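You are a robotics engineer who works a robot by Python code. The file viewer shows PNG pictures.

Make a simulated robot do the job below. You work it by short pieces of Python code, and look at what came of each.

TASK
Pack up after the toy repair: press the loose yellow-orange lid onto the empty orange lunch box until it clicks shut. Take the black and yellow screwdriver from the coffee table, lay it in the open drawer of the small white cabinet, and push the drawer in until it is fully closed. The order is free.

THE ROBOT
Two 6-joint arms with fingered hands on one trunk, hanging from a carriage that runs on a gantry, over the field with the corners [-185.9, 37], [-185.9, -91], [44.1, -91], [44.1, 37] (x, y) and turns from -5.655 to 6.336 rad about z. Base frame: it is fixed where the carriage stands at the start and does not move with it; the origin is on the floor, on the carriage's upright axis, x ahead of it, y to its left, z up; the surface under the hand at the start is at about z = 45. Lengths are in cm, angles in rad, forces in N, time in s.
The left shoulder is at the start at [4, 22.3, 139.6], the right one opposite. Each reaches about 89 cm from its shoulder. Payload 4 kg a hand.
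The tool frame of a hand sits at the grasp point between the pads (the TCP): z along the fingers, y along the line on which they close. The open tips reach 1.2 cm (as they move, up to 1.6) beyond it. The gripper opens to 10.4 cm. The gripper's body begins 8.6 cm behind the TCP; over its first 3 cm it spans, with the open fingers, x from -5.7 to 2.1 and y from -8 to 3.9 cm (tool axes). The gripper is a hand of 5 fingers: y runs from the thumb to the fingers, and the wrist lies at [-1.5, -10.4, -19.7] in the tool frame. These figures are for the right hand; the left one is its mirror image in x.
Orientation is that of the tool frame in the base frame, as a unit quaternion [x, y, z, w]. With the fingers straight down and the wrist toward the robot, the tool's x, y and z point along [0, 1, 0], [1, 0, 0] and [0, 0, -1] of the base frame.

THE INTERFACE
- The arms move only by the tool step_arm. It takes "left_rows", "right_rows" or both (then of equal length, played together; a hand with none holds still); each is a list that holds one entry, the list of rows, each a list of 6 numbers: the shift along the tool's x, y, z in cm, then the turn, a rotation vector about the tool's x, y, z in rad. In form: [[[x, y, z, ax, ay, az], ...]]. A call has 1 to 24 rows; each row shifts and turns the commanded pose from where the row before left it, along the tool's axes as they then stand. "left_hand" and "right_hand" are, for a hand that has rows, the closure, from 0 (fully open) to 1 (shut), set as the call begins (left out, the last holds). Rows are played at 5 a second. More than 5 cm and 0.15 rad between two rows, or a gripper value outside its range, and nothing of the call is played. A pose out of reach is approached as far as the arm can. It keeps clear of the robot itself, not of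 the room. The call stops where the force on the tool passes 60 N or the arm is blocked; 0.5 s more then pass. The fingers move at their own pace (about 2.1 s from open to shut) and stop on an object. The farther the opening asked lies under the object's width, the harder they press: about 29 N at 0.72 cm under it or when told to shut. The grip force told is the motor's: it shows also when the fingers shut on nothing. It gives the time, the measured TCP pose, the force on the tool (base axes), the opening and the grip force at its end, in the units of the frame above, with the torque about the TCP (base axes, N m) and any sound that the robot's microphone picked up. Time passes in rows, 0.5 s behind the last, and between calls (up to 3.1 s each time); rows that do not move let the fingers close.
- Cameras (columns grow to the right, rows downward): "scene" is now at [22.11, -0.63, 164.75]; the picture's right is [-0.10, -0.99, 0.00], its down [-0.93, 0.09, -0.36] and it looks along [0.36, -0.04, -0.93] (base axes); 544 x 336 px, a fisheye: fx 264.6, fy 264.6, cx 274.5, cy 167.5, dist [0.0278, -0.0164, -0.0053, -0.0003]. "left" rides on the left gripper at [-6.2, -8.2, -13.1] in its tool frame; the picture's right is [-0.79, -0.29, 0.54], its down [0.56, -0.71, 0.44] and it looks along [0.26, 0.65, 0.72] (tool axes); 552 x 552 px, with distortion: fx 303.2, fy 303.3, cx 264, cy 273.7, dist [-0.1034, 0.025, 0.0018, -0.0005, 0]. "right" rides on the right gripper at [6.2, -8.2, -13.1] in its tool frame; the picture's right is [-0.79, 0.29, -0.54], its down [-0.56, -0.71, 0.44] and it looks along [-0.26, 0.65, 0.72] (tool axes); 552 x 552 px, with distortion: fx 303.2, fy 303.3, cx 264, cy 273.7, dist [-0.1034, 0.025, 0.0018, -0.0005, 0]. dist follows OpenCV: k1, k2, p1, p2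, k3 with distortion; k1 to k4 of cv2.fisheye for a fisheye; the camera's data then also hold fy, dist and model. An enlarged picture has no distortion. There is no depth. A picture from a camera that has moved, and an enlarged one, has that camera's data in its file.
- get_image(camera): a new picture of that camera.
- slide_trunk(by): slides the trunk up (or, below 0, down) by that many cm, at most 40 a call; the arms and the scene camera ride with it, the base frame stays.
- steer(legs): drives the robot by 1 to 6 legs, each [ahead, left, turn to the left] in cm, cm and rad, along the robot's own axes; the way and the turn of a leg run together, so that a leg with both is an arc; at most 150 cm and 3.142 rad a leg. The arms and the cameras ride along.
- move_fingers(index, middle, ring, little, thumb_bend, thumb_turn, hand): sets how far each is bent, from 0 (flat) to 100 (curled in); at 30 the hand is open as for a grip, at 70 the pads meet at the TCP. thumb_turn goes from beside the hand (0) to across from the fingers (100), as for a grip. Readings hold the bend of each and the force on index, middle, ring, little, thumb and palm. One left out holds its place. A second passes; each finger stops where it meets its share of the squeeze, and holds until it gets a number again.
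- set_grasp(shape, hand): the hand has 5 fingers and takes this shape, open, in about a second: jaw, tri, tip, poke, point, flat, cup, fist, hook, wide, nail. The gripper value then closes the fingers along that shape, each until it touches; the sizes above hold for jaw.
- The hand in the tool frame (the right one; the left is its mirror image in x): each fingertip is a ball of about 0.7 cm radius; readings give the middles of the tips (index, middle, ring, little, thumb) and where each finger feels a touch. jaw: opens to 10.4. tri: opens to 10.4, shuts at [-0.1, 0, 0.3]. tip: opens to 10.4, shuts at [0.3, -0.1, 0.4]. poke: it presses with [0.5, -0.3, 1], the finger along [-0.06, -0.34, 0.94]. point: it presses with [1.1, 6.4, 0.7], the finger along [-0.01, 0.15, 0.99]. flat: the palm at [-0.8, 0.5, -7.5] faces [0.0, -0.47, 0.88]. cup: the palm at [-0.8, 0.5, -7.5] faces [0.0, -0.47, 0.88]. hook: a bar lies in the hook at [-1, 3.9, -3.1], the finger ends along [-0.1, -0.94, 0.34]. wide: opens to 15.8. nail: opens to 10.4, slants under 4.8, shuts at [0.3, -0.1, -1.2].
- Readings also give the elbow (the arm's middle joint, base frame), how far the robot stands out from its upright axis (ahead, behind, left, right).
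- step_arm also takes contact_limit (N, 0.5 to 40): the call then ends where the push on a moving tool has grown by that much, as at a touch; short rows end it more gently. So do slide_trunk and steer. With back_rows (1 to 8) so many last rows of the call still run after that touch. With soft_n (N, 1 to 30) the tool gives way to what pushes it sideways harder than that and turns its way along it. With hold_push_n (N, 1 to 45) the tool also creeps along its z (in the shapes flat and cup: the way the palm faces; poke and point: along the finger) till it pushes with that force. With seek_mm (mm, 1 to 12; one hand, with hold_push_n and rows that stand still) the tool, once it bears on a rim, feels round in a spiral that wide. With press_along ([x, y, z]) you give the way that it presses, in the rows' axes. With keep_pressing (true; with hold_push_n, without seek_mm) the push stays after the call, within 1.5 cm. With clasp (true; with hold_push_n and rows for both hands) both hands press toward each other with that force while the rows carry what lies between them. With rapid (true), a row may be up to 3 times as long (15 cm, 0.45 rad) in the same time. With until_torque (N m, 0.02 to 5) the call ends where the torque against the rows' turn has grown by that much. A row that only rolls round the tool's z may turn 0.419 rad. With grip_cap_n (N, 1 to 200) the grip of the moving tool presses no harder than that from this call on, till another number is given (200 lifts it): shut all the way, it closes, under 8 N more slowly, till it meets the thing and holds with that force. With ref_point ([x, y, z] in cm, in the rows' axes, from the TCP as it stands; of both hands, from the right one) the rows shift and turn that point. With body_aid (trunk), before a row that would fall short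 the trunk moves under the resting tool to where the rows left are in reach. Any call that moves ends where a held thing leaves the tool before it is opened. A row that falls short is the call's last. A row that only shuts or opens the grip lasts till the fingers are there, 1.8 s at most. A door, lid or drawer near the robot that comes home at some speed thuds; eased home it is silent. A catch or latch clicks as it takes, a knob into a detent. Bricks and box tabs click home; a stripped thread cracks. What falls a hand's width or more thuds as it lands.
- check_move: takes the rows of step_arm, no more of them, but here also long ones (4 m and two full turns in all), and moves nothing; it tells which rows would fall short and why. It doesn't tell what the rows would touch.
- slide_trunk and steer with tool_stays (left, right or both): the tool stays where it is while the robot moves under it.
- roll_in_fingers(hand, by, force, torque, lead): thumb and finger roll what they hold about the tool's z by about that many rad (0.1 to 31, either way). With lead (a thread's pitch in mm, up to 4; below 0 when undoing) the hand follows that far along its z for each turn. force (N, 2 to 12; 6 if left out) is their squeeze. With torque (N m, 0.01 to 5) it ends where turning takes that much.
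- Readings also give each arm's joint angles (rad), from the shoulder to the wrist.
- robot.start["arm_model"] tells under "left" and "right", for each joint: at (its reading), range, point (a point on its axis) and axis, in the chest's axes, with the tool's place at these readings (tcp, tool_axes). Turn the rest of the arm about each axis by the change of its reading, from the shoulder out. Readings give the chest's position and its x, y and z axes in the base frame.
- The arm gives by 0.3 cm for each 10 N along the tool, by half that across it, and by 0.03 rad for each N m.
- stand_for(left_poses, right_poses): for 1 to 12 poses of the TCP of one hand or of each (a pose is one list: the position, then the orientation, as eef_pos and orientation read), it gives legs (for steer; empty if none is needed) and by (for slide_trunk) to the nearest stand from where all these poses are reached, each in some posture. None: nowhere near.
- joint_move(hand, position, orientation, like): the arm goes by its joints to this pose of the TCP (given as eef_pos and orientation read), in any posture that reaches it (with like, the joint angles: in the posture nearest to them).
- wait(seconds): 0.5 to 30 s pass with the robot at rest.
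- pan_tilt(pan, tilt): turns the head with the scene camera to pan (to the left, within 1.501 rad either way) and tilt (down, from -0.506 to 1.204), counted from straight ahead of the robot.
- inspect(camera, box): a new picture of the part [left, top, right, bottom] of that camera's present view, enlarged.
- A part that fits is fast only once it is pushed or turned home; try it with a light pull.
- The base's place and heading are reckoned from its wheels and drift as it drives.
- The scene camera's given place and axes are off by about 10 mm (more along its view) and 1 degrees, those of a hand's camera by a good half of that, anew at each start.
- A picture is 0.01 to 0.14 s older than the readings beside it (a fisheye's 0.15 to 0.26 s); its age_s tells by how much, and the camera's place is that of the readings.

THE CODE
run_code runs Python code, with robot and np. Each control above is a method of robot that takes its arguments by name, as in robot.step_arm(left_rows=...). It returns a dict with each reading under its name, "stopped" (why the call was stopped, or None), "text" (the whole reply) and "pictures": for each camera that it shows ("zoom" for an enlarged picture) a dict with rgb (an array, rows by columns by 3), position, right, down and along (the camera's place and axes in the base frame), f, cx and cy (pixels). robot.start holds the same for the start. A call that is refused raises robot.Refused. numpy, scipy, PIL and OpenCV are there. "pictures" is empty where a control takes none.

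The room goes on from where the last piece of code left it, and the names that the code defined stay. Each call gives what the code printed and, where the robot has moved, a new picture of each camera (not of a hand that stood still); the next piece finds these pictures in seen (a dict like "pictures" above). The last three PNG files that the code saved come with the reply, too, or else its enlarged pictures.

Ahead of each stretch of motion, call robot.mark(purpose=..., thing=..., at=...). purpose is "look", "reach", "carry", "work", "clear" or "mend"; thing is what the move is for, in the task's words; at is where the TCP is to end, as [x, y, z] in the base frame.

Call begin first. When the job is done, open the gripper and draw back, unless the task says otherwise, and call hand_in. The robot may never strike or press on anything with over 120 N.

Request:
begin()

```text
The code runs in /workdir/runs/start0.
clock: 0.0
left_eef_pos: [44.99, 33.14, 77.43]
left_orientation: [0.707, 0.707, 0.001, 0.0]
left_wrist_force: [0.2, 0.3, 0.4]
left_torque: [0.04, -0.01, -0.03]
left_grip_width: 10.35
left_grasp_force: 0.0
left_shape: jaw
left_bend: [30.0, 30.0, 30.0, 30.0, 30.0, 98.0]
left_finger forces: [0.0, 0.0, 0.1, 0.0, 0.0, 0.0]
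left_fingertips: [[-1.11, 5.74, 0.31], [1.0, 5.94, 0.4], [3.08, 5.86, -0.04], [5.5, 5.54, -1.79], [-0.02, -5.92, 0.13]]
left_joint angles: [-0.065, 0.15, 0.0, 1.457, 0.168, -0.749, -0.024]
left_elbow: [4.97, 27.22, 105.64]
right_eef_pos: [57.49, -9.19, 71.29]
right_orientation: [0.707, 0.708, 0.0, 0.0]
right_wrist_force: [0.7, 0.3, -0.3]
right_torque: [0.01, 0.05, 0.0]
right_grip_width: 10.37
right_grasp_force: 0.0
right_shape: jaw
right_bend: [30.0, 30.0, 30.0, 30.0, 30.0, 98.0]
right_finger forces: [0.1, 0.0, 0.0, 0.0, 0.0, 0.0]
right_fingertips: [[1.08, 5.81, 0.27], [-0.98, 5.98, 0.43], [-3.1, 5.88, 0.03], [-5.51, 5.51, -1.82], [-0.03, -5.92, 0.3]]
right_joint angles: [0.569, -0.086, 0.0, 0.377, 2.861, 0.312, -2.88]
right_elbow: [25.05, -19.44, 112.37]
trunk travel left (down, up): [-56.9, 23.1]
robot x, y, heading: [0.17, -0.05, -0.006]
stands out: [65.0, 9.4, 39.4, 28.3]
chest position: [-0.01, -0.06, 139.61]
chest axes: [[1.0, 0.0, 0.0], [0.0, 1.0, 0.0], [0.0, 0.0, 1.0]]
head pan, tilt: [-0.101, 1.201]
at 0 s; pictures: scene, right, left
```

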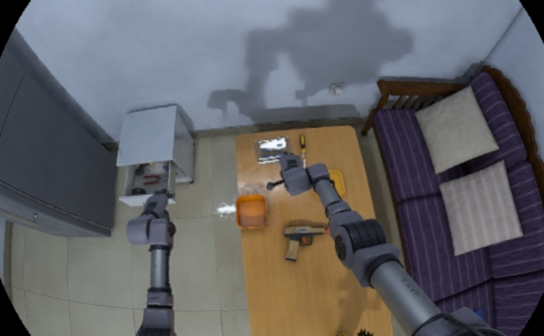

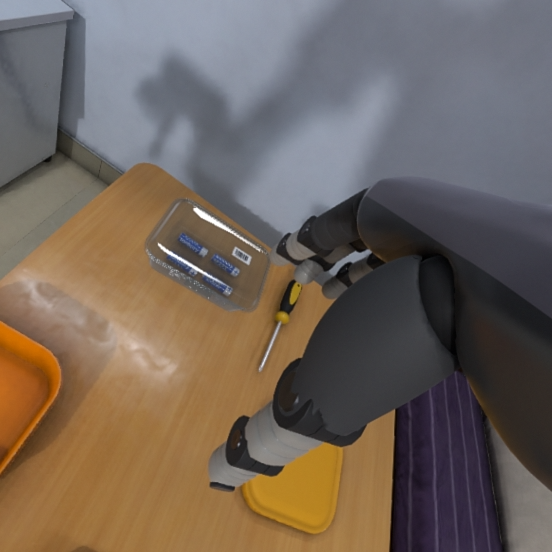

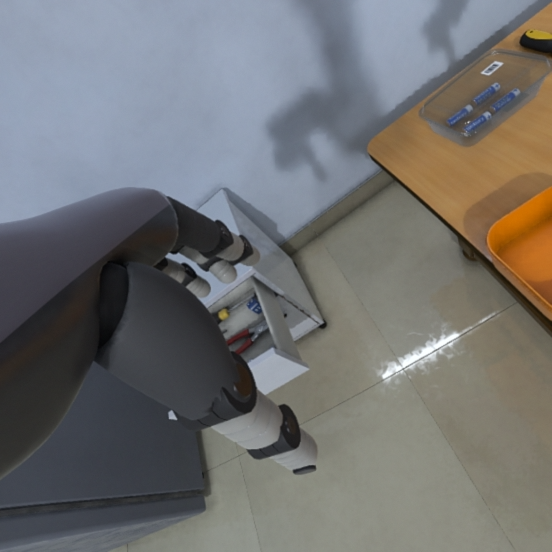

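```python
import numpy as np, cv2, json
from PIL import Image
S=robot.start
print(S.keys())
for k,v in S['pictures'].items():
    print(k,{a:(b if a!='rgb' else b.shape) for a,b in v.items()})
print(S['arm_model'])
z1=robot.inspect(camera='scene',box=[220,115,370,275])
z2=robot.inspect(camera='scene',box=[100,95,210,215])
for z in (z1,z2):
    print({a:(b if a!='rgb' else b.shape) for a,b in z['pictures']['zoom'].items()})
```

```text
dict_keys(['stopped', 'text', 'clock', 'left_eef_pos', 'left_orientation', 'left_wrist_force', 'left_torque', 'left_grip_width', 'left_grasp_force', 'left_shape', 'left_bend', 'left_finger forces', 'left_fingertips', 'left_joint angles', 'left_elbow', 'right_eef_pos', 'right_orientation', 'right_wrist_force', 'right_torque', 'right_grip_width', 'right_grasp_force', 'right_shape', 'right_bend', 'right_finger forces', 'right_fingertips', 'right_joint angles', 'right_elbow', 'trunk travel left (down, up)', 'robot x, y, heading', 'stands out', 'chest position', 'chest axes', 'head pan, tilt', 'pictures', 'arm_model'])
scene {'position': array([ 22.11,  -0.63, 164.75]), 'right': array([-0.1016, -0.9948,  0.    ]), 'down': array([-0.9272,  0.0947, -0.3624]), 'along': array([ 0.3605, -0.0368, -0.932 ]), 'f': 264.6, 'cx': 274.5, 'cy': 167.5, 'fy': 264.6, 'dist': array([ 0.0278, -0.0164, -0.0053, -0.0003]), 'model': 'fisheye', 'age_s': 0.241, 'rgb': (336, 544, 3)}
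right {'position': array([49.2 , -3.15, 84.42]), 'right': array([ 0.2876, -0.7889,  0.543 ]), 'down': array([-0.7068, -0.5574, -0.4356]), 'along': array([ 0.6464, -0.2584, -0.7179]), 'f': 303.2, 'cx': 264.0, 'cy': 273.7, 'fy': 303.3, 'dist': array([-0.1034,  0.025 ,  0.0018, -0.0005,  0.    ]), 'model': 'radial', 'age_s': 0.035, 'rgb': (552, 552, 3)}
left {'position': array([36.81, 26.94, 90.43]), 'right': array([-0.2896, -0.7881, -0.5432]), 'down': array([-0.7062,  0.5591, -0.4344]), 'along': array([ 0.646 ,  0.2578, -0.7185]), 'f': 303.2, 'cx': 264.0, 'cy': 273.7, 'fy': 303.3, 'dist': array([-0.1034,  0.025 ,  0.0018, -0.0005,  0.    ]), 'model': 'radial', 'age_s': 0.037, 'rgb': (552, 552, 3)}
{'left': {'at': [-0.06493, 0.1508, 0.0, 1.45787, 0.16842, -0.74857, -0.02496], 'range': [[-1.15192, 2.96706], [-0.40143, 2.56563], [0.0, 0.0], [0.03491, 2.51327], [-2.86234, 2.86234], [-2.00713, 2.00713], [-3.00197, 3.00197]], 'point': [[4.0, 15.24, 0.0], [4.0, 22.3, 0.0], [3.34, 23.85, -10.18], [4.81, 27.47, -34.14], [14.01, 28.09, -38.83], [34.56, 34.7, -42.61], [37.87, 34.7, -47.0]], 'axis': [[0.0, -1.0, 0.0], [0.9979, 0.0, -0.0648], [0.0, 0.0, 0.0], [-0.0097, -0.9886, -0.15], [-0.9843, -0.0169, 0.1757], [0.0199, -0.9997, 0.0152], [-0.6019, 0.0002, 0.7986]], 'slides': [False, False, False, False, False, False, False], 'tcp': [45.0, 33.2, -62.33], 'tool_axes': [[0.0, 1.0, -0.0002], [1.0, 0.0, 0.0001], [0.0001, -0.0002, -1.0]]}, 'right': {'at': [0.56933, -0.0857, 0.0, 0.37786, 2.8599, 0.31259, -2.87944], 'range': [[-1.15192, 2.96706], [-0.40143, 2.56563], [0.0, 0.0], [0.03491, 2.51327], [-2.86234, 2.86234], [-2.00713, 2.00713], [-3.00197, 3.00197]], 'point': [[4.0, -15.23, 0.0], [4.0, -22.3, 0.0], [9.54, -21.42, -8.66], [25.03, -19.36, -27.24], [31.27, -18.47, -35.44], [46.99, -10.76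, -48.62], [50.3, -10.76, -53.01]], 'axis': [[0.0, -1.0, 0.0], [-0.8422, 0.0, -0.5391], [0.0, 0.0, 0.0], [0.0461, -0.9963, -0.072], [0.8099, 0.0795, -0.5811], [-0.2068, 0.9659, -0.1561], [0.6019, -0.0002, -0.7986]], 'slides': [False, False, False, False, False, False, False], 'tcp': [57.43, -9.26, -68.35], 'tool_axes': [[0.0001, 1.0, -0.0001], [1.0, -0.0001, 0.0001], [0.0001, -0.0001, -1.0]]}}
{'position': array([ 22.11,  -0.63, 164.75]), 'right': array([-0.1016, -0.9948,  0.    ]), 'down': array([-0.9272,  0.0947, -0.3624]), 'along': array([ 0.3605, -0.0368, -0.932 ]), 'f': 827.4, 'cx': 198.2, 'cy': 173.2, 'age_s': 0.241, 'rgb': (544, 544, 3)}
{'position': array([ 22.11,  -0.63, 164.75]), 'right': array([-0.1016, -0.9948,  0.    ]), 'down': array([-0.9272,  0.0947, -0.3624]), 'along': array([ 0.3605, -0.0368, -0.932 ]), 'f': 1004.7, 'cx': 793.6, 'cy': 330.5, 'age_s': 0.241, 'rgb': (544, 544, 3)}
at 0 s; pictures: 002_zoom.png, 003_zoom.png
```

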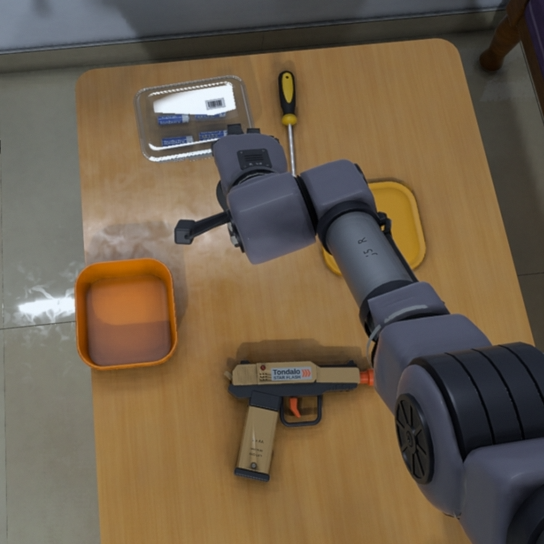

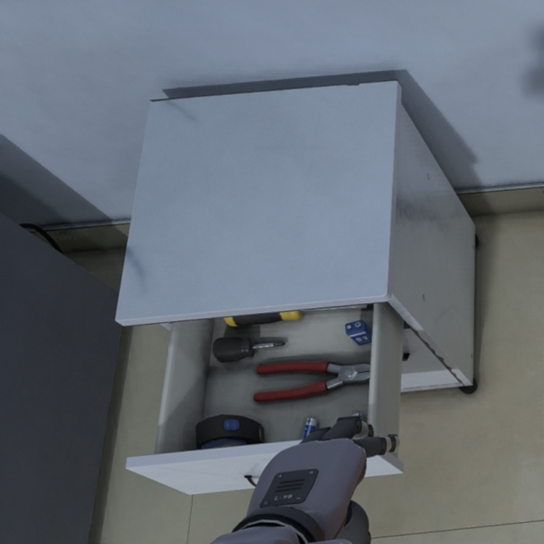

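```python
from scipy.spatial.transform import Rotation as Rot
def ray(p,u,v):
    f=p['f']; fy=p.get('fy',f)
    m=p.get('model')
    if m is None or 'dist' not in p:
        x=(u-p['cx'])/f; y=(v-p['cy'])/fy
    else:
        K=np.array([[f,0,p['cx']],[0,fy,p['cy']],[0,0,1.]])
        pt=np.array([[[u,v]]],float)
        if m=='fisheye': x,y=cv2.fisheye.undistortPoints(pt,K,np.array(p['dist'],float))[0,0]
        else: x,y=cv2.undistortPointsIter(pt,K,np.array(p['dist'],float),None,None,(3,100,1e-9))[0,0]
    d=x*np.array(p['right'])+y*np.array(p['down'])+np.array(p['along'])
    return np.array(p['position'],float), d/np.linalg.norm(d)
def onz(p,u,v,z):
    o,d=ray(p,u,v); return o+d*(z-o[2])/d[2]
def proj(p,P):
    P=np.atleast_2d(np.array(P,float))-np.array(p['position'])
    c=np.stack([P@p['right'],P@p['down'],P@p['along']],1)
    f=p['f']; fy=p.get('fy',f)
    K=np.array([[f,0,p['cx']],[0,fy,p['cy']],[0,0,1.]])
    m=p.get('model')
    if m is None or 'dist' not in p:
        return np.stack([c[:,0]/c[:,2]*f+p['cx'],c[:,1]/c[:,2]*fy+p['cy']],1)
    if m=='fisheye':
        return cv2.fisheye.projectPoints(c[None],np.zeros(3),np.zeros(3),K,np.array(p['dist'],float))[0][0]
    return cv2.projectPoints(c,np.zeros(3),np.zeros(3),K,np.array(p['dist'],float))[0][:,0]
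def tri(*obs):
    A=np.zeros((3,3));b=np.zeros(3);R=[]
    for p,u,v in obs:
        o,d=ray(p,u,v);M=np.eye(3)-np.outer(d,d);A+=M;b+=M@o;R.append((o,M))
    X=np.linalg.solve(A,b)
    return X,[round(float(np.linalg.norm(M@(X-o))),2) for o,M in R]
np.set_printoptions(precision=2,suppress=True,linewidth=150)
Z={}
def zoom(name,cam,box):
    z=robot.inspect(camera=cam,box=box)['pictures']['zoom']; Z[name]=z
    return z
Z['s_table']=z1['pictures']['zoom'];Z['s_cab']=z2['pictures']['zoom']
P0=S['pictures']
zoom('s_box','scene',[222,180,286,244])
zoom('r_sd','right',[215,255,345,385])
zoom('r_lid','right',[225,415,362,552])
```

```text
at 0 s; pictures: 004_zoom.png, 005_zoom.png, 006_zoom.png
```

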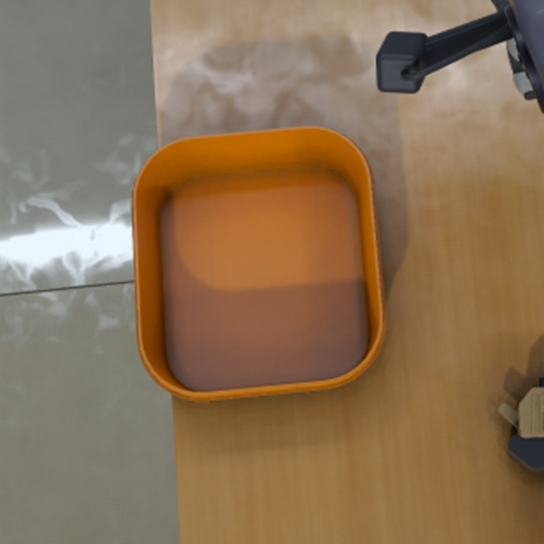

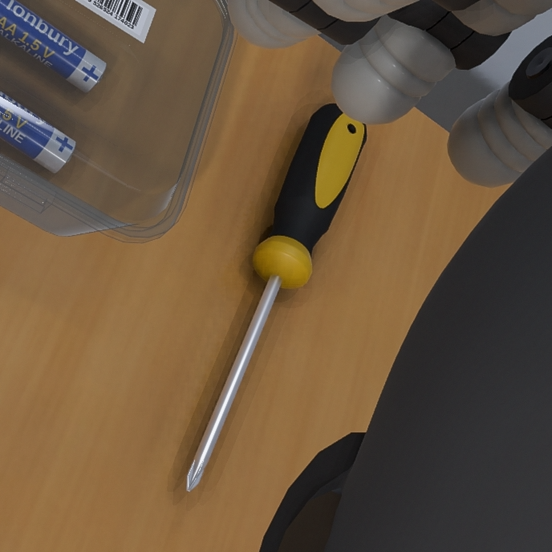

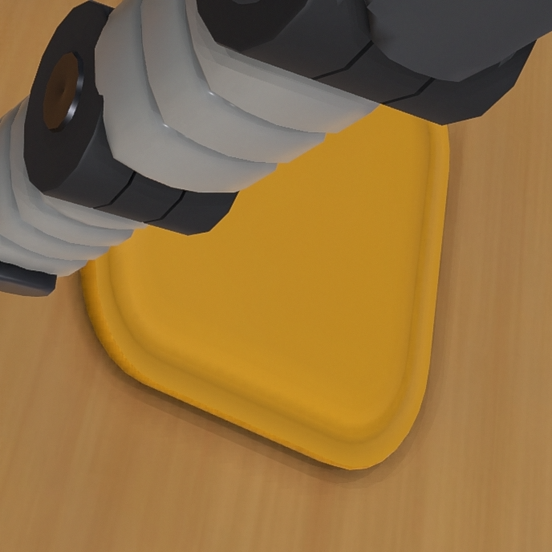

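```python
st=Z['s_table']
print('sd collar',tri((st,289,120),(Z['r_sd'],282,262)))
print('sd end',tri((st,286,72),(Z['r_sd'],345,108)))
print('sd tip',onz(Z['r_sd'],190,490,45.3))
for n,(u,v) in dict(tl=(77,70),tr=(450,39),bl=(100,543),lidtr=(405,184),lidr=(426,250),lidl=(322,255)).items():
    print(n,onz(st,u,v,45))
for z in (45,50,52):
    print(z,[onz(Z['s_box'],u,v,z) for u,v in [(133,220),(138,330),(200,137),(310,126),(373,190),(385,320),(200,402),(320,390)]])
zoom('l_box','left',[452,160,552,330])
zoom('r_box','right',[0,300,110,490])
zoom('l_dr','left',[190,255,340,405])
```

```text
sd collar (array([ 72.32, -19.19,  53.42]), [0.12, 0.12])
sd end (array([ 80.53, -20.06,  52.76]), [0.01, 0.01])
sd tip [ 67.82 -22.51  45.3 ]
tl [88.42 12.48 45.  ]
tr [ 87.93 -49.3   45.  ]
bl [17.53 12.9  45.  ]
lidtr [ 63.4  -36.96  45.  ]
lidr [ 52.67 -38.07  45.  ]
lidl [ 53.49 -22.44  45.  ]
45 [array([51.02, 14.62, 45.  ]), array([44.44, 14.64, 45.  ]), array([55.72, 10.32, 45.  ]), array([55.73,  3.62, 45.  ]), array([51.38,  0.16, 45.  ]), array([43.55,  0.17, 45.  ]), array([39.92, 11.27, 45.  ]), array([39.9,  4.3, 45. ])]
50 [array([49.81, 13.98, 50.  ]), array([43.51, 14.  , 50.  ]), array([54.32,  9.87, 50.  ]), array([54.33,  3.44, 50.  ]), array([50.16,  0.13, 50.  ]), array([42.65,  0.13, 50.  ]), array([39.18, 10.77, 50.  ]), array([39.16,  4.09, 50.  ])]
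52 [array([49.33, 13.73, 52.  ]), array([43.13, 13.75, 52.  ]), array([53.76,  9.68, 52.  ]), array([53.77,  3.37, 52.  ]), array([49.67,  0.12, 52.  ]), array([42.3 ,  0.12, 52.  ]), array([38.88, 10.57, 52.  ]), array([38.86,  4.01, 52.  ])]
at 0 s; pictures: 007_zoom.png, 008_zoom.png, 009_zoom.png
```

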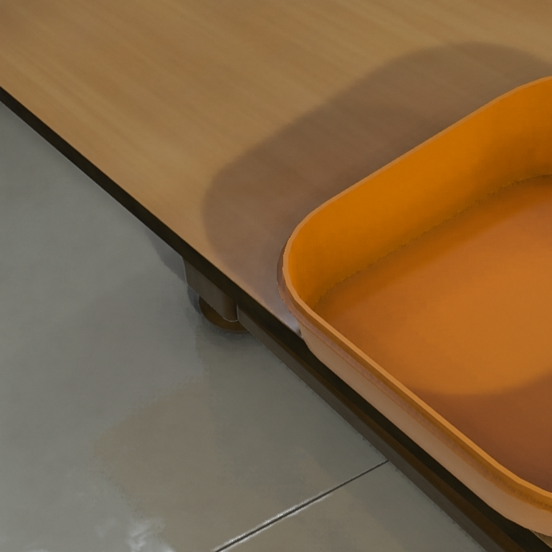

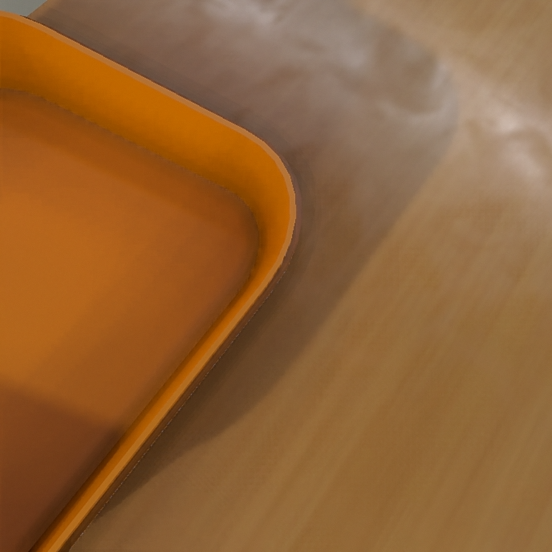

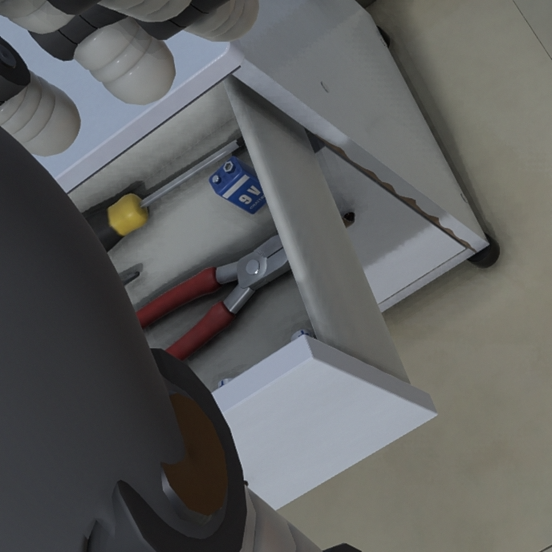

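```python
zoom('l_bat','left',[412,15,552,155])
zoom('r_bat','right',[120,150,300,330])
zoom('s_bat','scene',[250,125,314,189])
```

```text
at 0 s; pictures: 010_zoom.png, 011_zoom.png, 012_zoom.png
```

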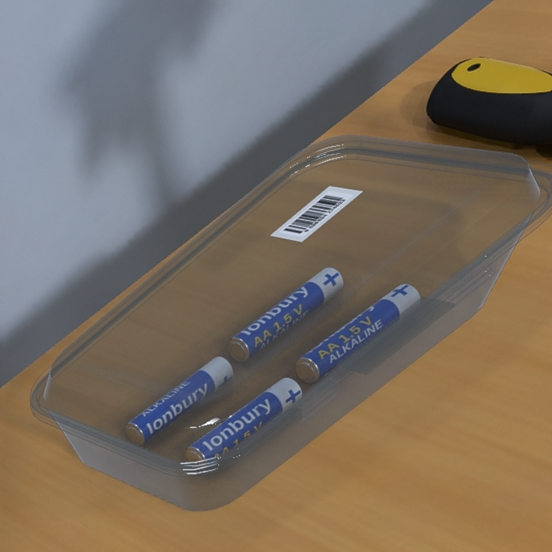

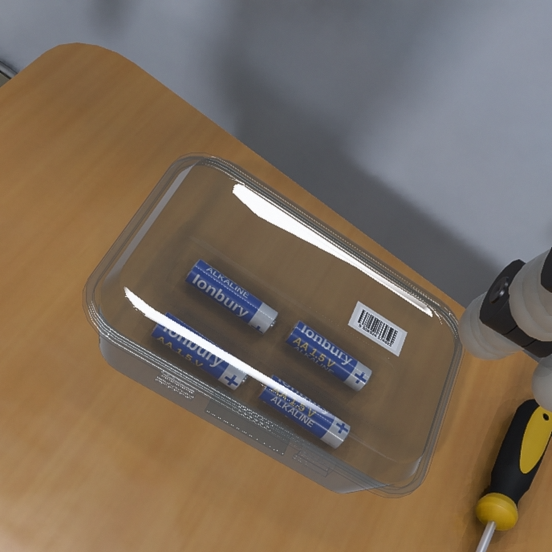

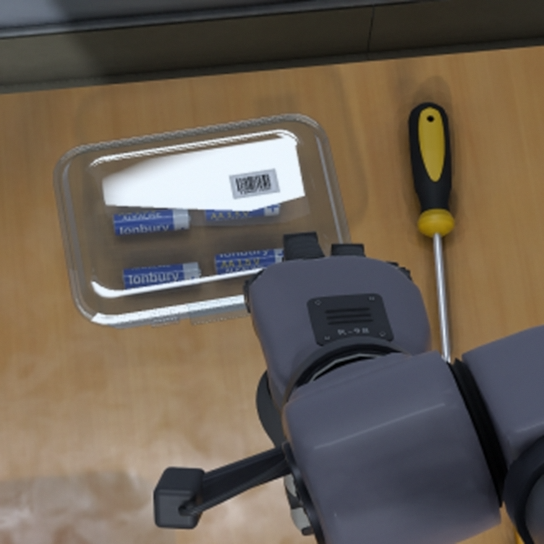

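```python
L,R_,Sb=Z['l_bat'],Z['r_bat'],Z['s_bat']
feat={'barcode':[(L,317,214),(R_,377,329),(Sb,254,184)],
 'hole':[(L,474,68),(Z['r_sd'],352,129),(Sb,430,118)],
 'plus1':[(L,330,280),(R_,361,377),(Sb,273,209)],
 'plus2':[(L,402,293),(R_,342,428)],
 'plus3':[(L,293,396),(R_,232,379)],
}
for k,o in feat.items():
    print(k,'LR',tri(*o[:2]), 'all',tri(*o), ('LS',tri(o[0],o[2]),'RS',tri(o[1],o[2])) if len(o)>2 else '')
```

```text
barcode LR (array([ 79.58, -10.67,  51.43]), [0.27, 0.27]) all (array([76.63, -9.03, 53.86]), [0.87, 1.08, 0.87]) ('LS', (array([76.21, -8.26, 54.18]), [0.63, 0.63]), 'RS', (array([73.7 , -8.79, 57.73]), [0.5, 0.5]))
hole LR (array([ 85.25, -23.44,  47.69]), [0.36, 0.36]) all (array([ 81.42, -20.57,  50.91]), [1.0, 0.94, 0.69]) ('LS', (array([ 81.42, -20.07,  50.77]), [0.71, 0.71]), 'RS', (array([ 79.14, -20.01,  53.64]), [0.17, 0.17]))
plus1 LR (array([ 80.23, -12.13,  46.76]), [0.28, 0.28]) all (array([ 76.98, -10.29,  49.69]), [0.98, 1.16, 1.01]) ('LS', (array([76.53, -9.5 , 49.97]), [0.76, 0.76]), 'RS', (array([73.17, -9.8 , 55.23]), [0.38, 0.38]))
plus2 LR (array([ 76.43, -12.36,  47.03]), [0.26, 0.26]) all (array([ 76.43, -12.36,  47.03]), [0.26, 0.26]) 
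plus3 LR (array([75.34, -6.26, 46.79]), [0.23, 0.23]) all (array([75.34, -6.26, 46.79]), [0.23, 0.23])
at 0 s; pictures: none, as the robot has not moved
```

```python
def pose(r,h):
    return np.array(r[h+'_eef_pos'],float), Rot.from_quat(r[h+'_orientation'])
def tips_world(r,h):
    p,R=pose(r,h); return p+R.apply(np.array(r[h+'_fingertips'],float))
def overlay(p,pts,name,rad=None,polys=None,scale=1,color=(255,0,0)):
    im=np.ascontiguousarray(p['rgb'].astype(np.uint8)).copy()
    if scale!=1: im=cv2.resize(im,None,fx=scale,fy=scale,interpolation=cv2.INTER_CUBIC)
    if pts is not None and len(pts):
        for P,(u,v) in zip(pts,proj(p,pts)):
            if abs(u)>5000 or abs(v)>5000: continue
            c=(int(round(((u+.5)*scale-.5)*16)),int(round(((v+.5)*scale-.5)*16)))
            cv2.circle(im,c,32,color,-1,cv2.LINE_AA,4)
            if rad:
                d=(np.array(P)-p['position'])@p['along']
                cv2.circle(im,c,int(rad*p['f']/d*16*scale),color,1,cv2.LINE_AA,4)
    for pl in polys or []:
        q=(proj(p,pl)+.5)*scale-.5
        cv2.polylines(im,[np.round(q*16).astype(np.int32)],True,(0,255,0),1,cv2.LINE_AA,4)
    Image.fromarray(im).save(name)
zoom('r_tips','right',[190,200,390,400])
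zoom('r_thumb','right',[185,420,285,520])
zoom('l_tips','left',[140,200,290,350])
zoom('l_thumb','left',[245,400,345,500])
zoom('s_lhand','scene',[125,175,189,239])
def montage(names,out):
    ims=[Image.open(n) for n in names]
    W=sum(i.width for i in ims);H=max(i.height for i in ims)
    m=Image.new('RGB',(W,H));x=0
    for i in ims: m.paste(i,(x,0));x+=i.width
    m.save(out)
import os
os.makedirs('/tmp/w',exist_ok=True)
overlay(Z['r_tips'],tips_world(S,'right'),'/tmp/w/a.png',0.7)
overlay(Z['r_thumb'],tips_world(S,'right'),'/tmp/w/b.png',0.7)
overlay(Z['l_tips'],tips_world(S,'left'),'/tmp/w/c.png',0.7)
overlay(Z['l_thumb'],tips_world(S,'left'),'/tmp/w/d.png',0.7)
overlay(Z['s_lhand'],list(tips_world(S,'left'))+[P0['left']['position']],'/tmp/w/e.png',0.7)
overlay(Z['s_bat'],list(tips_world(S,'right'))+[P0['right']['position']],'/tmp/w/f.png',0.7)
montage(['/tmp/w/a.png','/tmp/w/b.png'],'m1.png');montage(['/tmp/w/c.png','/tmp/w/d.png'],'m2.png');montage(['/tmp/w/e.png','/tmp/w/f.png'],'m3.png')
```

```text
at 0 s; pictures: m1.png, m2.png, m3.png
```

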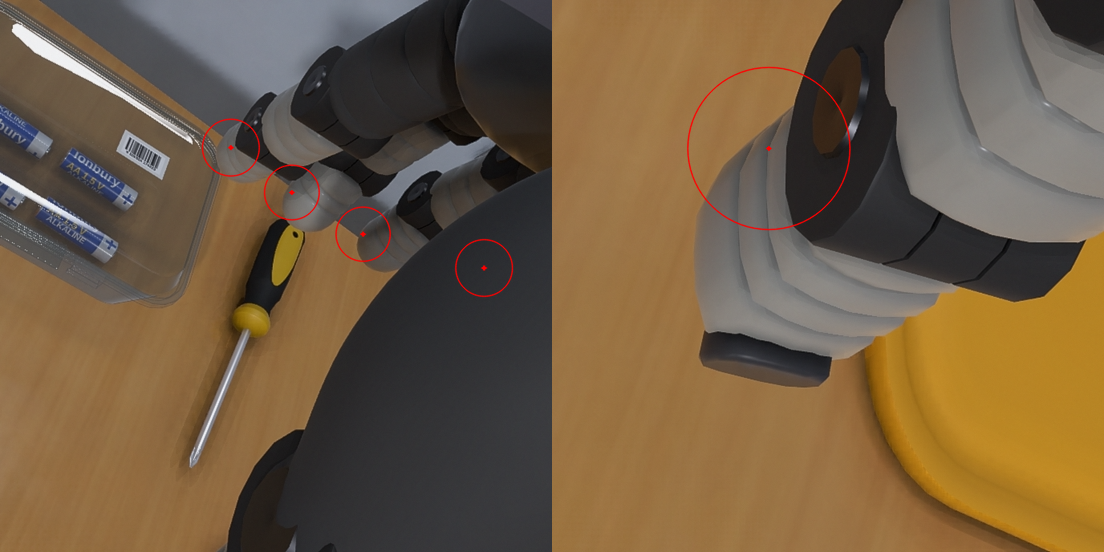

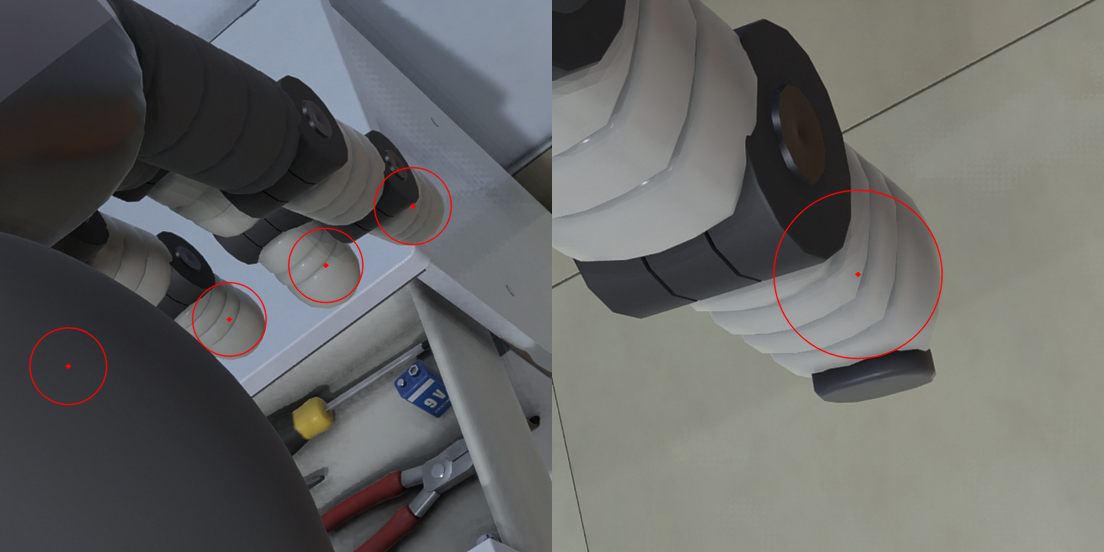

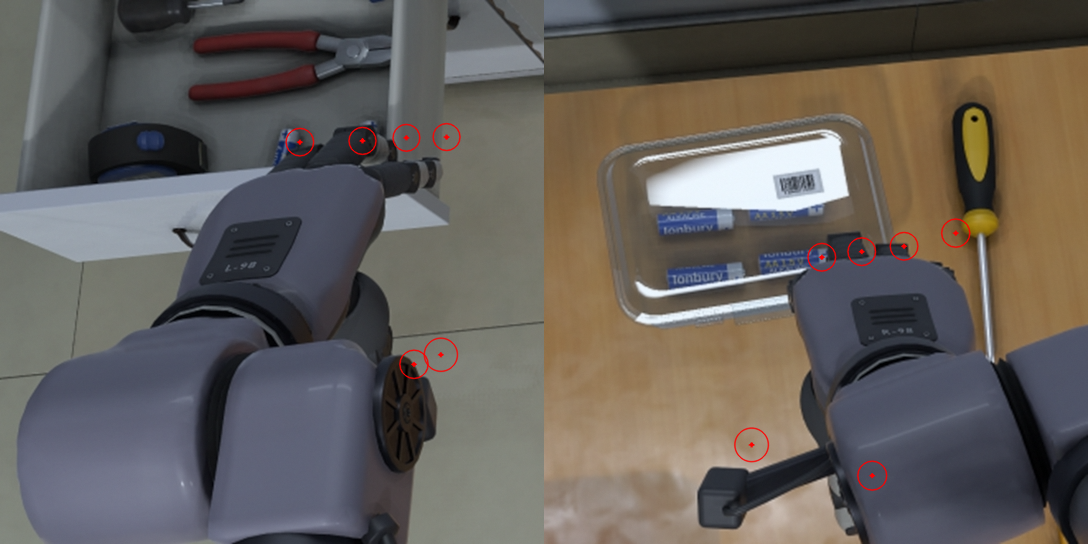

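```python
zoom('r_cab','right',[0,0,200,200])
zoom('l_cab','left',[190,175,350,335])
zoom('s_dr','scene',[112,148,184,220])
```

```text
at 0 s; pictures: 018_zoom.png, 019_zoom.png, 020_zoom.png
```

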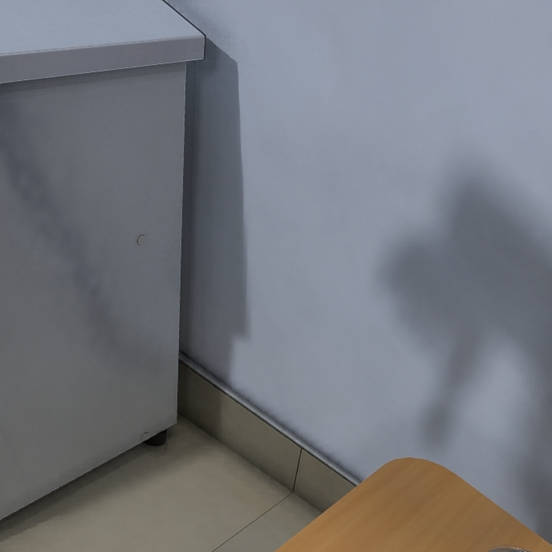

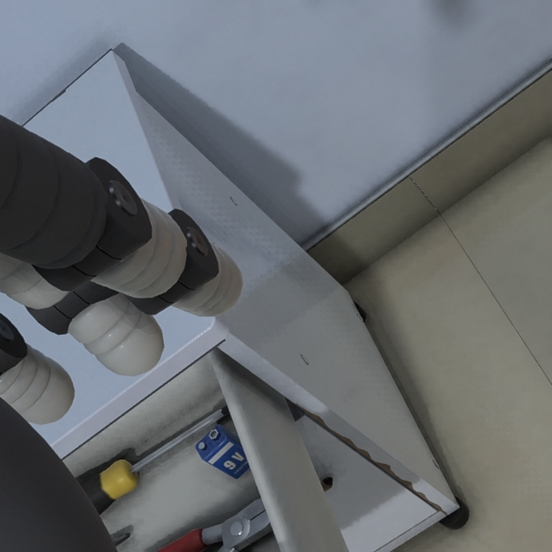

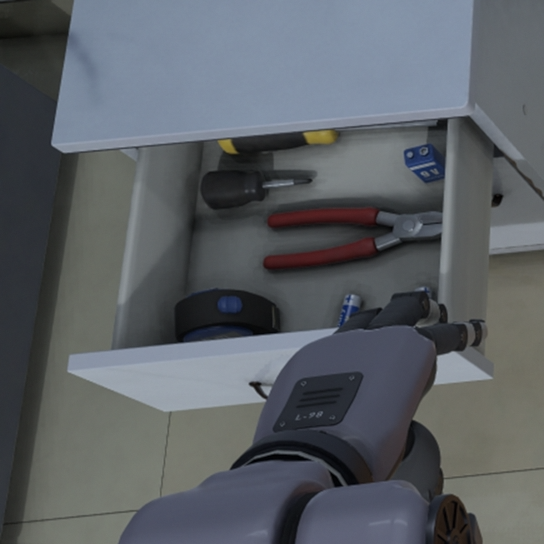

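```python
from scipy.optimize import least_squares
def camof(name): return {'s':'scene','r':'right','l':'left'}[name[0]]
OFF={c:np.zeros(6) for c in ('scene','right','left')}
def corr(p,cam,off=None):
    o=OFF[cam] if off is None else off
    M=np.stack([p['right'],p['down'],p['along']],1)
    U,_,Vt=np.linalg.svd(M);M=U@Vt
    M2=M@Rot.from_rotvec(o[3:]).as_matrix()
    q=dict(p);q['position']=np.array(p['position'])+M@o[:3]
    q['right'],q['down'],q['along']=M2[:,0],M2[:,1],M2[:,2]
    return q
def C(name): return corr(Z[name],camof(name))
FE={ # name: (obs list, prior dict)
 'barcode':[('l_bat',317,214),('r_bat',377,329),('s_bat',254,184)],
 'hole':[('l_bat',474,68),('r_sd',352,129),('s_bat',430,118)],
 'plus1':[('l_bat',330,280),('r_bat',361,377),('s_bat',273,209)],
 'plus2':[('l_bat',402,293),('r_bat',342,428)],
 'plus3':[('l_bat',293,396),('r_bat',232,379)],
 'collar':[('r_sd',282,262),('s_bat',436,222)],
 'cab_br':[('l_cab',112,49),('r_cab',205,36),('s_cab',397,81)],
 'cab_fr':[('l_cab',216,319),('s_cab',387,293),('s_dr',469,106)],
 'screw1':[('l_cab',233,201),('r_cab',141,240)],
 'skirt_top':[('l_cab',410,177),('r_cab',301,448)],
 'skirt_bot':[('l_cab',441,214),('r_cab',293,492)],
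 'pliers':[('l_dr',256,267),('s_dr',411,227)],
 'caster_f':[('l_cab',454,515),('s_cab',468,387)],
 'dr_br':[('l_dr',437,414),('s_dr',494,378)],
}
ZP={'skirt_bot':(0,0.3)}
KN=[]  # known points: (picture, u, v, XYZ, sigma cm)
tr=tips_world(S,'right');tl=tips_world(S,'left')
KN+=[('r_tips',245,155,tr[0],.15),('r_tips',311,203,tr[1],.12),('r_tips',385,245,tr[2],.12)]
KN+=[('l_tips',406,208,tl[0],.15),('l_tips',323,270,tl[1],.12),('l_tips',227,322,tl[2],.12)]
def BA(verbose=True):
    names=list(FE)
    X0=[tri(*[(C(n),u,v) for n,u,v in FE[k]])[0] for k in names]
    cams=['scene','right','left']
    sp={'scene':np.array([.8,.8,1.3,.014,.014,.014]),'right':np.array([.5,.5,.7,.009,.009,.009]),'left':np.array([.5,.5,.7,.009,.009,.009])}
    def res(x,detail=False):
        off={c:x[6*i:6*i+6] for i,c in enumerate(cams)}
        X=x[18:].reshape(-1,3);r=[];lab=[]
        cc={}
        def g(n):
            if n not in cc: cc[n]=corr(Z[n],camof(n),off[camof(n)])
            return cc[n]
        for c in cams: r+=list(off[c]/sp[c]);lab+=[c]*6
        for k,P in zip(names,X):
            for n,u,v in FE[k]:
                p=g(n);s=max(1.5,p['f']*0.0015)
                r+=list((proj(p,P)[0]-[u,v])/s);lab+=[k+':'+n]*2
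            if k in ZP: r.append((P[2]-ZP[k][0])/ZP[k][1]);lab.append(k+':z')
        for n,u,v,P,s in KN:
            p=g(n);d=(P-p['position'])@p['along']
            r+=list((proj(p,P)[0]-[u,v])*d/p['f']/s);lab+=['kn:'+n]*2
        return (np.array(r),lab) if detail else np.array(r)
    x0=np.concatenate([OFF[c] for c in cams]+X0)
    sol=least_squares(res,x0,loss='soft_l1',f_scale=2.,x_scale='jac')
    for i,c in enumerate(cams): OFF[c]=sol.x[6*i:6*i+6]
    PT={k:P for k,P in zip(names,sol.x[18:].reshape(-1,3))}
    if verbose:
        cov=np.linalg.inv(sol.jac.T@sol.jac);sd=np.sqrt(np.diag(cov))
        for i,c in enumerate(cams): print(c,OFF[c][:3],np.degrees(OFF[c][3:]),'sd',sd[6*i:6*i+3],np.degrees(sd[6*i+3:6*i+6]))
        for j,k in enumerate(names): print(k,PT[k],sd[18+3*j:21+3*j])
        r,lab=res(sol.x,True);print('rms',np.sqrt(np.mean(r**2)),[(l,round(a,1)) for l,a in zip(lab,r) if abs(a)>2])
    return PT
PT=BA()
```

```text
scene [-0.18 -0.52 -0.35] [0.78 0.64 0.15] sd [0.65 0.74 0.6 ] [0.34 0.29 0.3 ]
right [-0.39 -0.22  0.56] [ 0.09 -0.04 -0.17] sd [0.17 0.14 0.43] [0.34 0.35 0.28]
left [ 0.19 -0.1  -0.07] [-0.18 -0.34  0.55] sd [0.16 0.14 0.38] [0.31 0.32 0.19]
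barcode [ 79.29 -10.26  51.35] [0.51 0.21 0.49]
hole [ 84.83 -22.78  47.64] [0.58 0.33 0.58]
plus1 [ 79.99 -11.72  46.63] [0.52 0.23 0.53]
plus2 [ 76.31 -11.99  46.82] [0.5  0.23 0.55]
plus3 [75.26 -5.96 46.57] [0.49 0.2  0.51]
collar [ 77.95 -22.26  46.18] [0.66 0.41 0.83]
cab_br [115.07  45.39  44.75] [0.76 0.4  0.5 ]
cab_fr [81.44 45.39 44.82] [0.77 0.39 0.73]
screw1 [109.49  46.45  27.61] [0.82 0.47 0.6 ]
skirt_top [117.1   32.91   8.24] [1.   0.51 0.83]
skirt_bot [117.29  32.88   0.03] [0.78 0.51 0.3 ]
pliers [76.41 55.52 30.61] [1.03 0.77 1.48]
caster_f [83.96 47.66  0.41] [1.45 0.85 2.85]
dr_br [62.2  48.63 27.35] [1.23 1.09 3.01]
rms 0.3284536379616562 []
at 0 s; pictures: none, as the robot has not moved
```

```python
zoom('s_lid','scene',[305,155,361,211])
def rrect(cx,cy,z,a,b,r,yaw,n=12):
    pts=[]
    for k,(sx,sy) in enumerate([(1,1),(-1,1),(-1,-1),(1,-1)]):
        for t in np.linspace(0,np.pi/2,n)+k*np.pi/2:
            pts.append([sx*(a/2-r)+r*np.cos(t),sy*(b/2-r)+r*np.sin(t)])
    pts=np.array(pts);c,s=np.cos(yaw),np.sin(yaw)
    return np.stack([cx+c*pts[:,0]-s*pts[:,1],cy+s*pts[:,0]+c*pts[:,1],np.full(len(pts),z)],1)
def sdf(P,cx,cy,a,b,r,yaw):
    c,s=np.cos(yaw),np.sin(yaw);d=np.atleast_2d(P)[:,:2]-[cx,cy]
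    q=np.abs(np.stack([c*d[:,0]+s*d[:,1],-s*d[:,0]+c*d[:,1]],1))-[a/2-r,b/2-r]
    return np.linalg.norm(np.maximum(q,0),axis=1)+np.minimum(q.max(1),0)-r
boxpts={'s_box':[(133,220),(135,280),(138,330),(150,372),(200,137),(255,131),(310,126),(352,141),(373,190),(380,260),(385,320),(371,359),(156,152),(200,400),(260,395),(320,388)],
 'l_box':[(551,77),(500,96),(450,125),(400,155),(350,186),(305,217),(283,265),(300,305),(350,352),(400,398),(450,443),(500,487)],
 'r_box':[(20,15),(60,35),(130,71),(200,107),(260,140),(290,175),(296,215),(283,262),(230,330),(170,407),(110,484)]}
def fit_rr(pts,x0,fix={}):
    keys=['cx','cy','z','a','b','r','yaw']
    free=[k for k in keys if k not in fix]
    rays=[ray(C(n),u,v) for n in pts for u,v in pts[n]]
    O=np.array([o for o,d in rays]);D=np.array([d for o,d in rays])
    def res(x):
        q=dict(zip(free,x));q.update(fix)
        P=O+D*((q['z']-O[:,2])/D[:,2])[:,None]
        return sdf(P,q['cx'],q['cy'],q['a'],q['b'],q['r'],q['yaw'])
    d0=dict(zip(keys,x0))
    s=least_squares(res,[d0[k] for k in free],loss='soft_l1',f_scale=.1)
    q=dict(zip(free,s.x));q.update(fix);q={k:float(q[k]) for k in keys}
    print({k:round(v,3) for k,v in q.items()},'rms',np.sqrt(np.mean(s.fun**2)).round(3))
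    return q
BOX=fit_rr(boxpts,[49,6,51,15,14,3,0])
for n,o in (('s_box','a'),('l_box','b'),('r_box','c')): overlay(C(n),None,f'/tmp/w/{o}.png',polys=[rrect(**BOX)])
montage(['/tmp/w/a.png','/tmp/w/b.png','/tmp/w/c.png'],'m1.png')
Image.fromarray(Z['s_lid']['rgb']).save('m2.png')
st=C('s_table')
for n,(u,v) in dict(l1=(77,110),l2=(100,543),t1=(110,66),t2=(420,39),r1=(460,60),r2=(528,330)).items(): print(n,onz(st,u,v,45))
```

```text
{'cx': 48.614, 'cy': 5.884, 'z': 50.982, 'a': 15.12, 'b': 13.805, 'r': 3.755, 'yaw': -0.009} rms 0.089
l1 [83.72 11.42 45.  ]
l2 [19.48 11.81 45.  ]
t1 [91.25  5.57 45.  ]
t2 [ 91.05 -46.62  45.  ]
r1 [ 86.39 -52.43  45.  ]
r2 [ 41.11 -52.14  45.  ]
at 0 s; pictures: c.png, m1.png, m2.png
```

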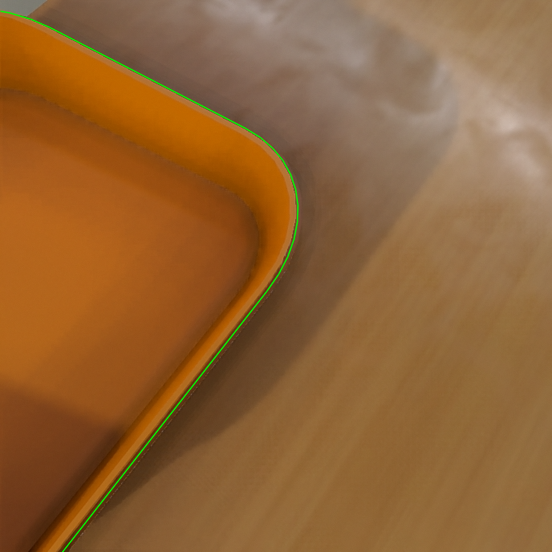

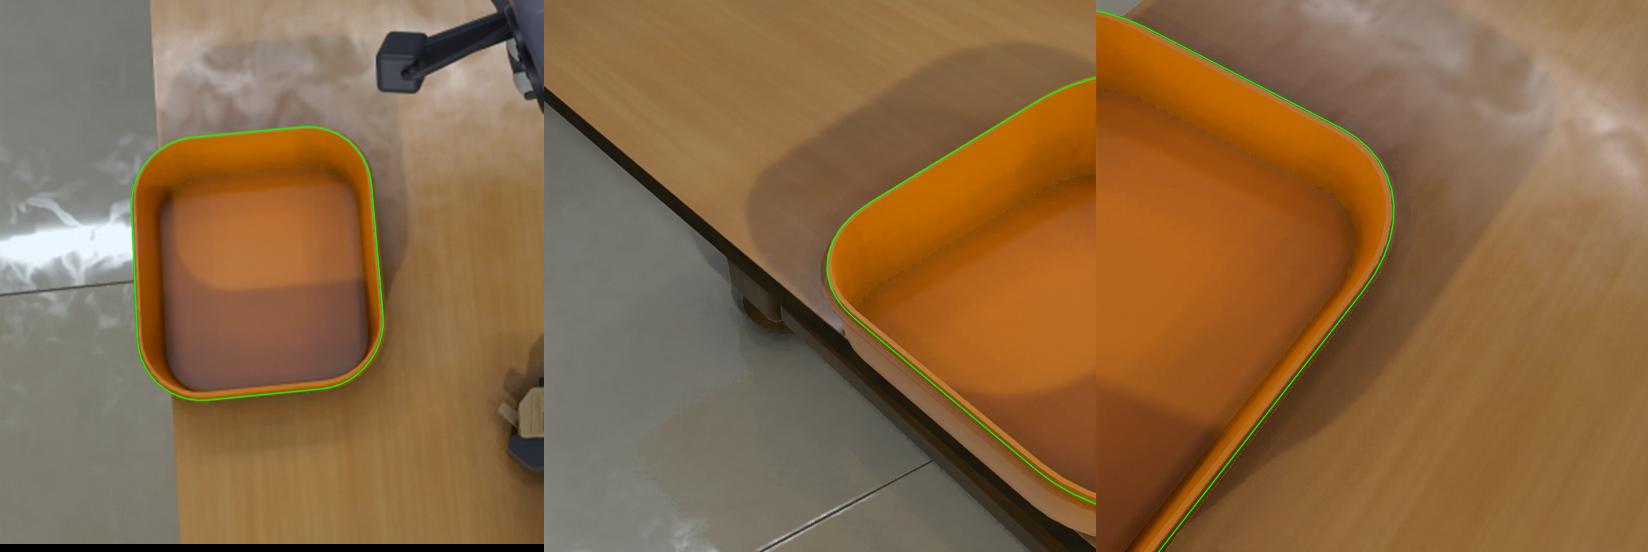

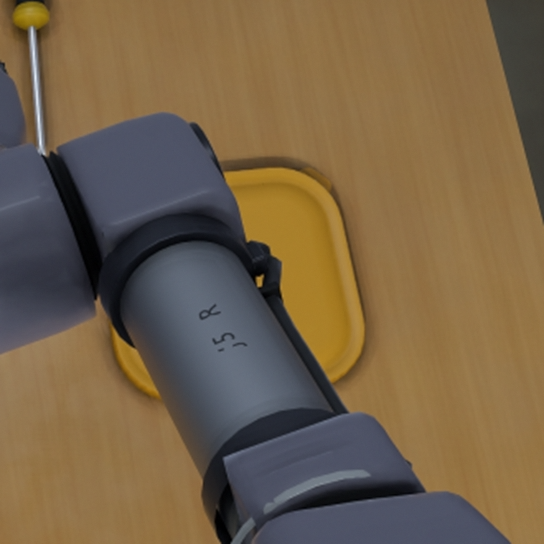

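```python
lidpts={'s_lid':[(228,171),(255,168),(285,168),(315,178),(335,200),(347,235),(357,280),(364,320),(362,350),(350,373),(335,384),(112,335),(118,362),(135,385),(158,398)],
 'r_lid':[(448,128),(449,180),(444,240),(438,300),(431,370),(419,420),(395,455),(360,470),(300,454),(240,430),(180,403),(125,372),(93,330),(81,280)]}
LID=fit_rr(lidpts,[60,-32,45.6,15.5,14.2,3.8,0])
LID=fit_rr(lidpts,[60,-32,45.6,15.5,14.2,3.8,0],fix={'z':45.5})
for n,o in (('s_lid','a'),('r_lid','b')): overlay(C(n),None,f'/tmp/w/{o}.png',polys=[rrect(**LID)])
zoom('r_lid2','right',[290,490,340,540])
zoom('r_lid3','right',[232,475,282,525])
montage(['/tmp/w/a.png','/tmp/w/b.png'],'m1.png')
Image.fromarray(np.hstack([Z['r_lid2']['rgb'],Z['r_lid3']['rgb']])).save('m2.png')
zoom('l_box2','left',[480,220,552,310])
Image.fromarray(Z['l_box2']['rgb']).save('m3.png')
```

```text
{'cx': 58.535, 'cy': -31.654, 'z': 46.41, 'a': 14.468, 'b': 15.704, 'r': 3.911, 'yaw': 0.007} rms 0.082
{'cx': 58.701, 'cy': -32.115, 'z': 45.5, 'a': 14.715, 'b': 16.353, 'r': 4.403, 'yaw': 0.014} rms 0.225
at 0 s; pictures: m1.png, m2.png, m3.png
```

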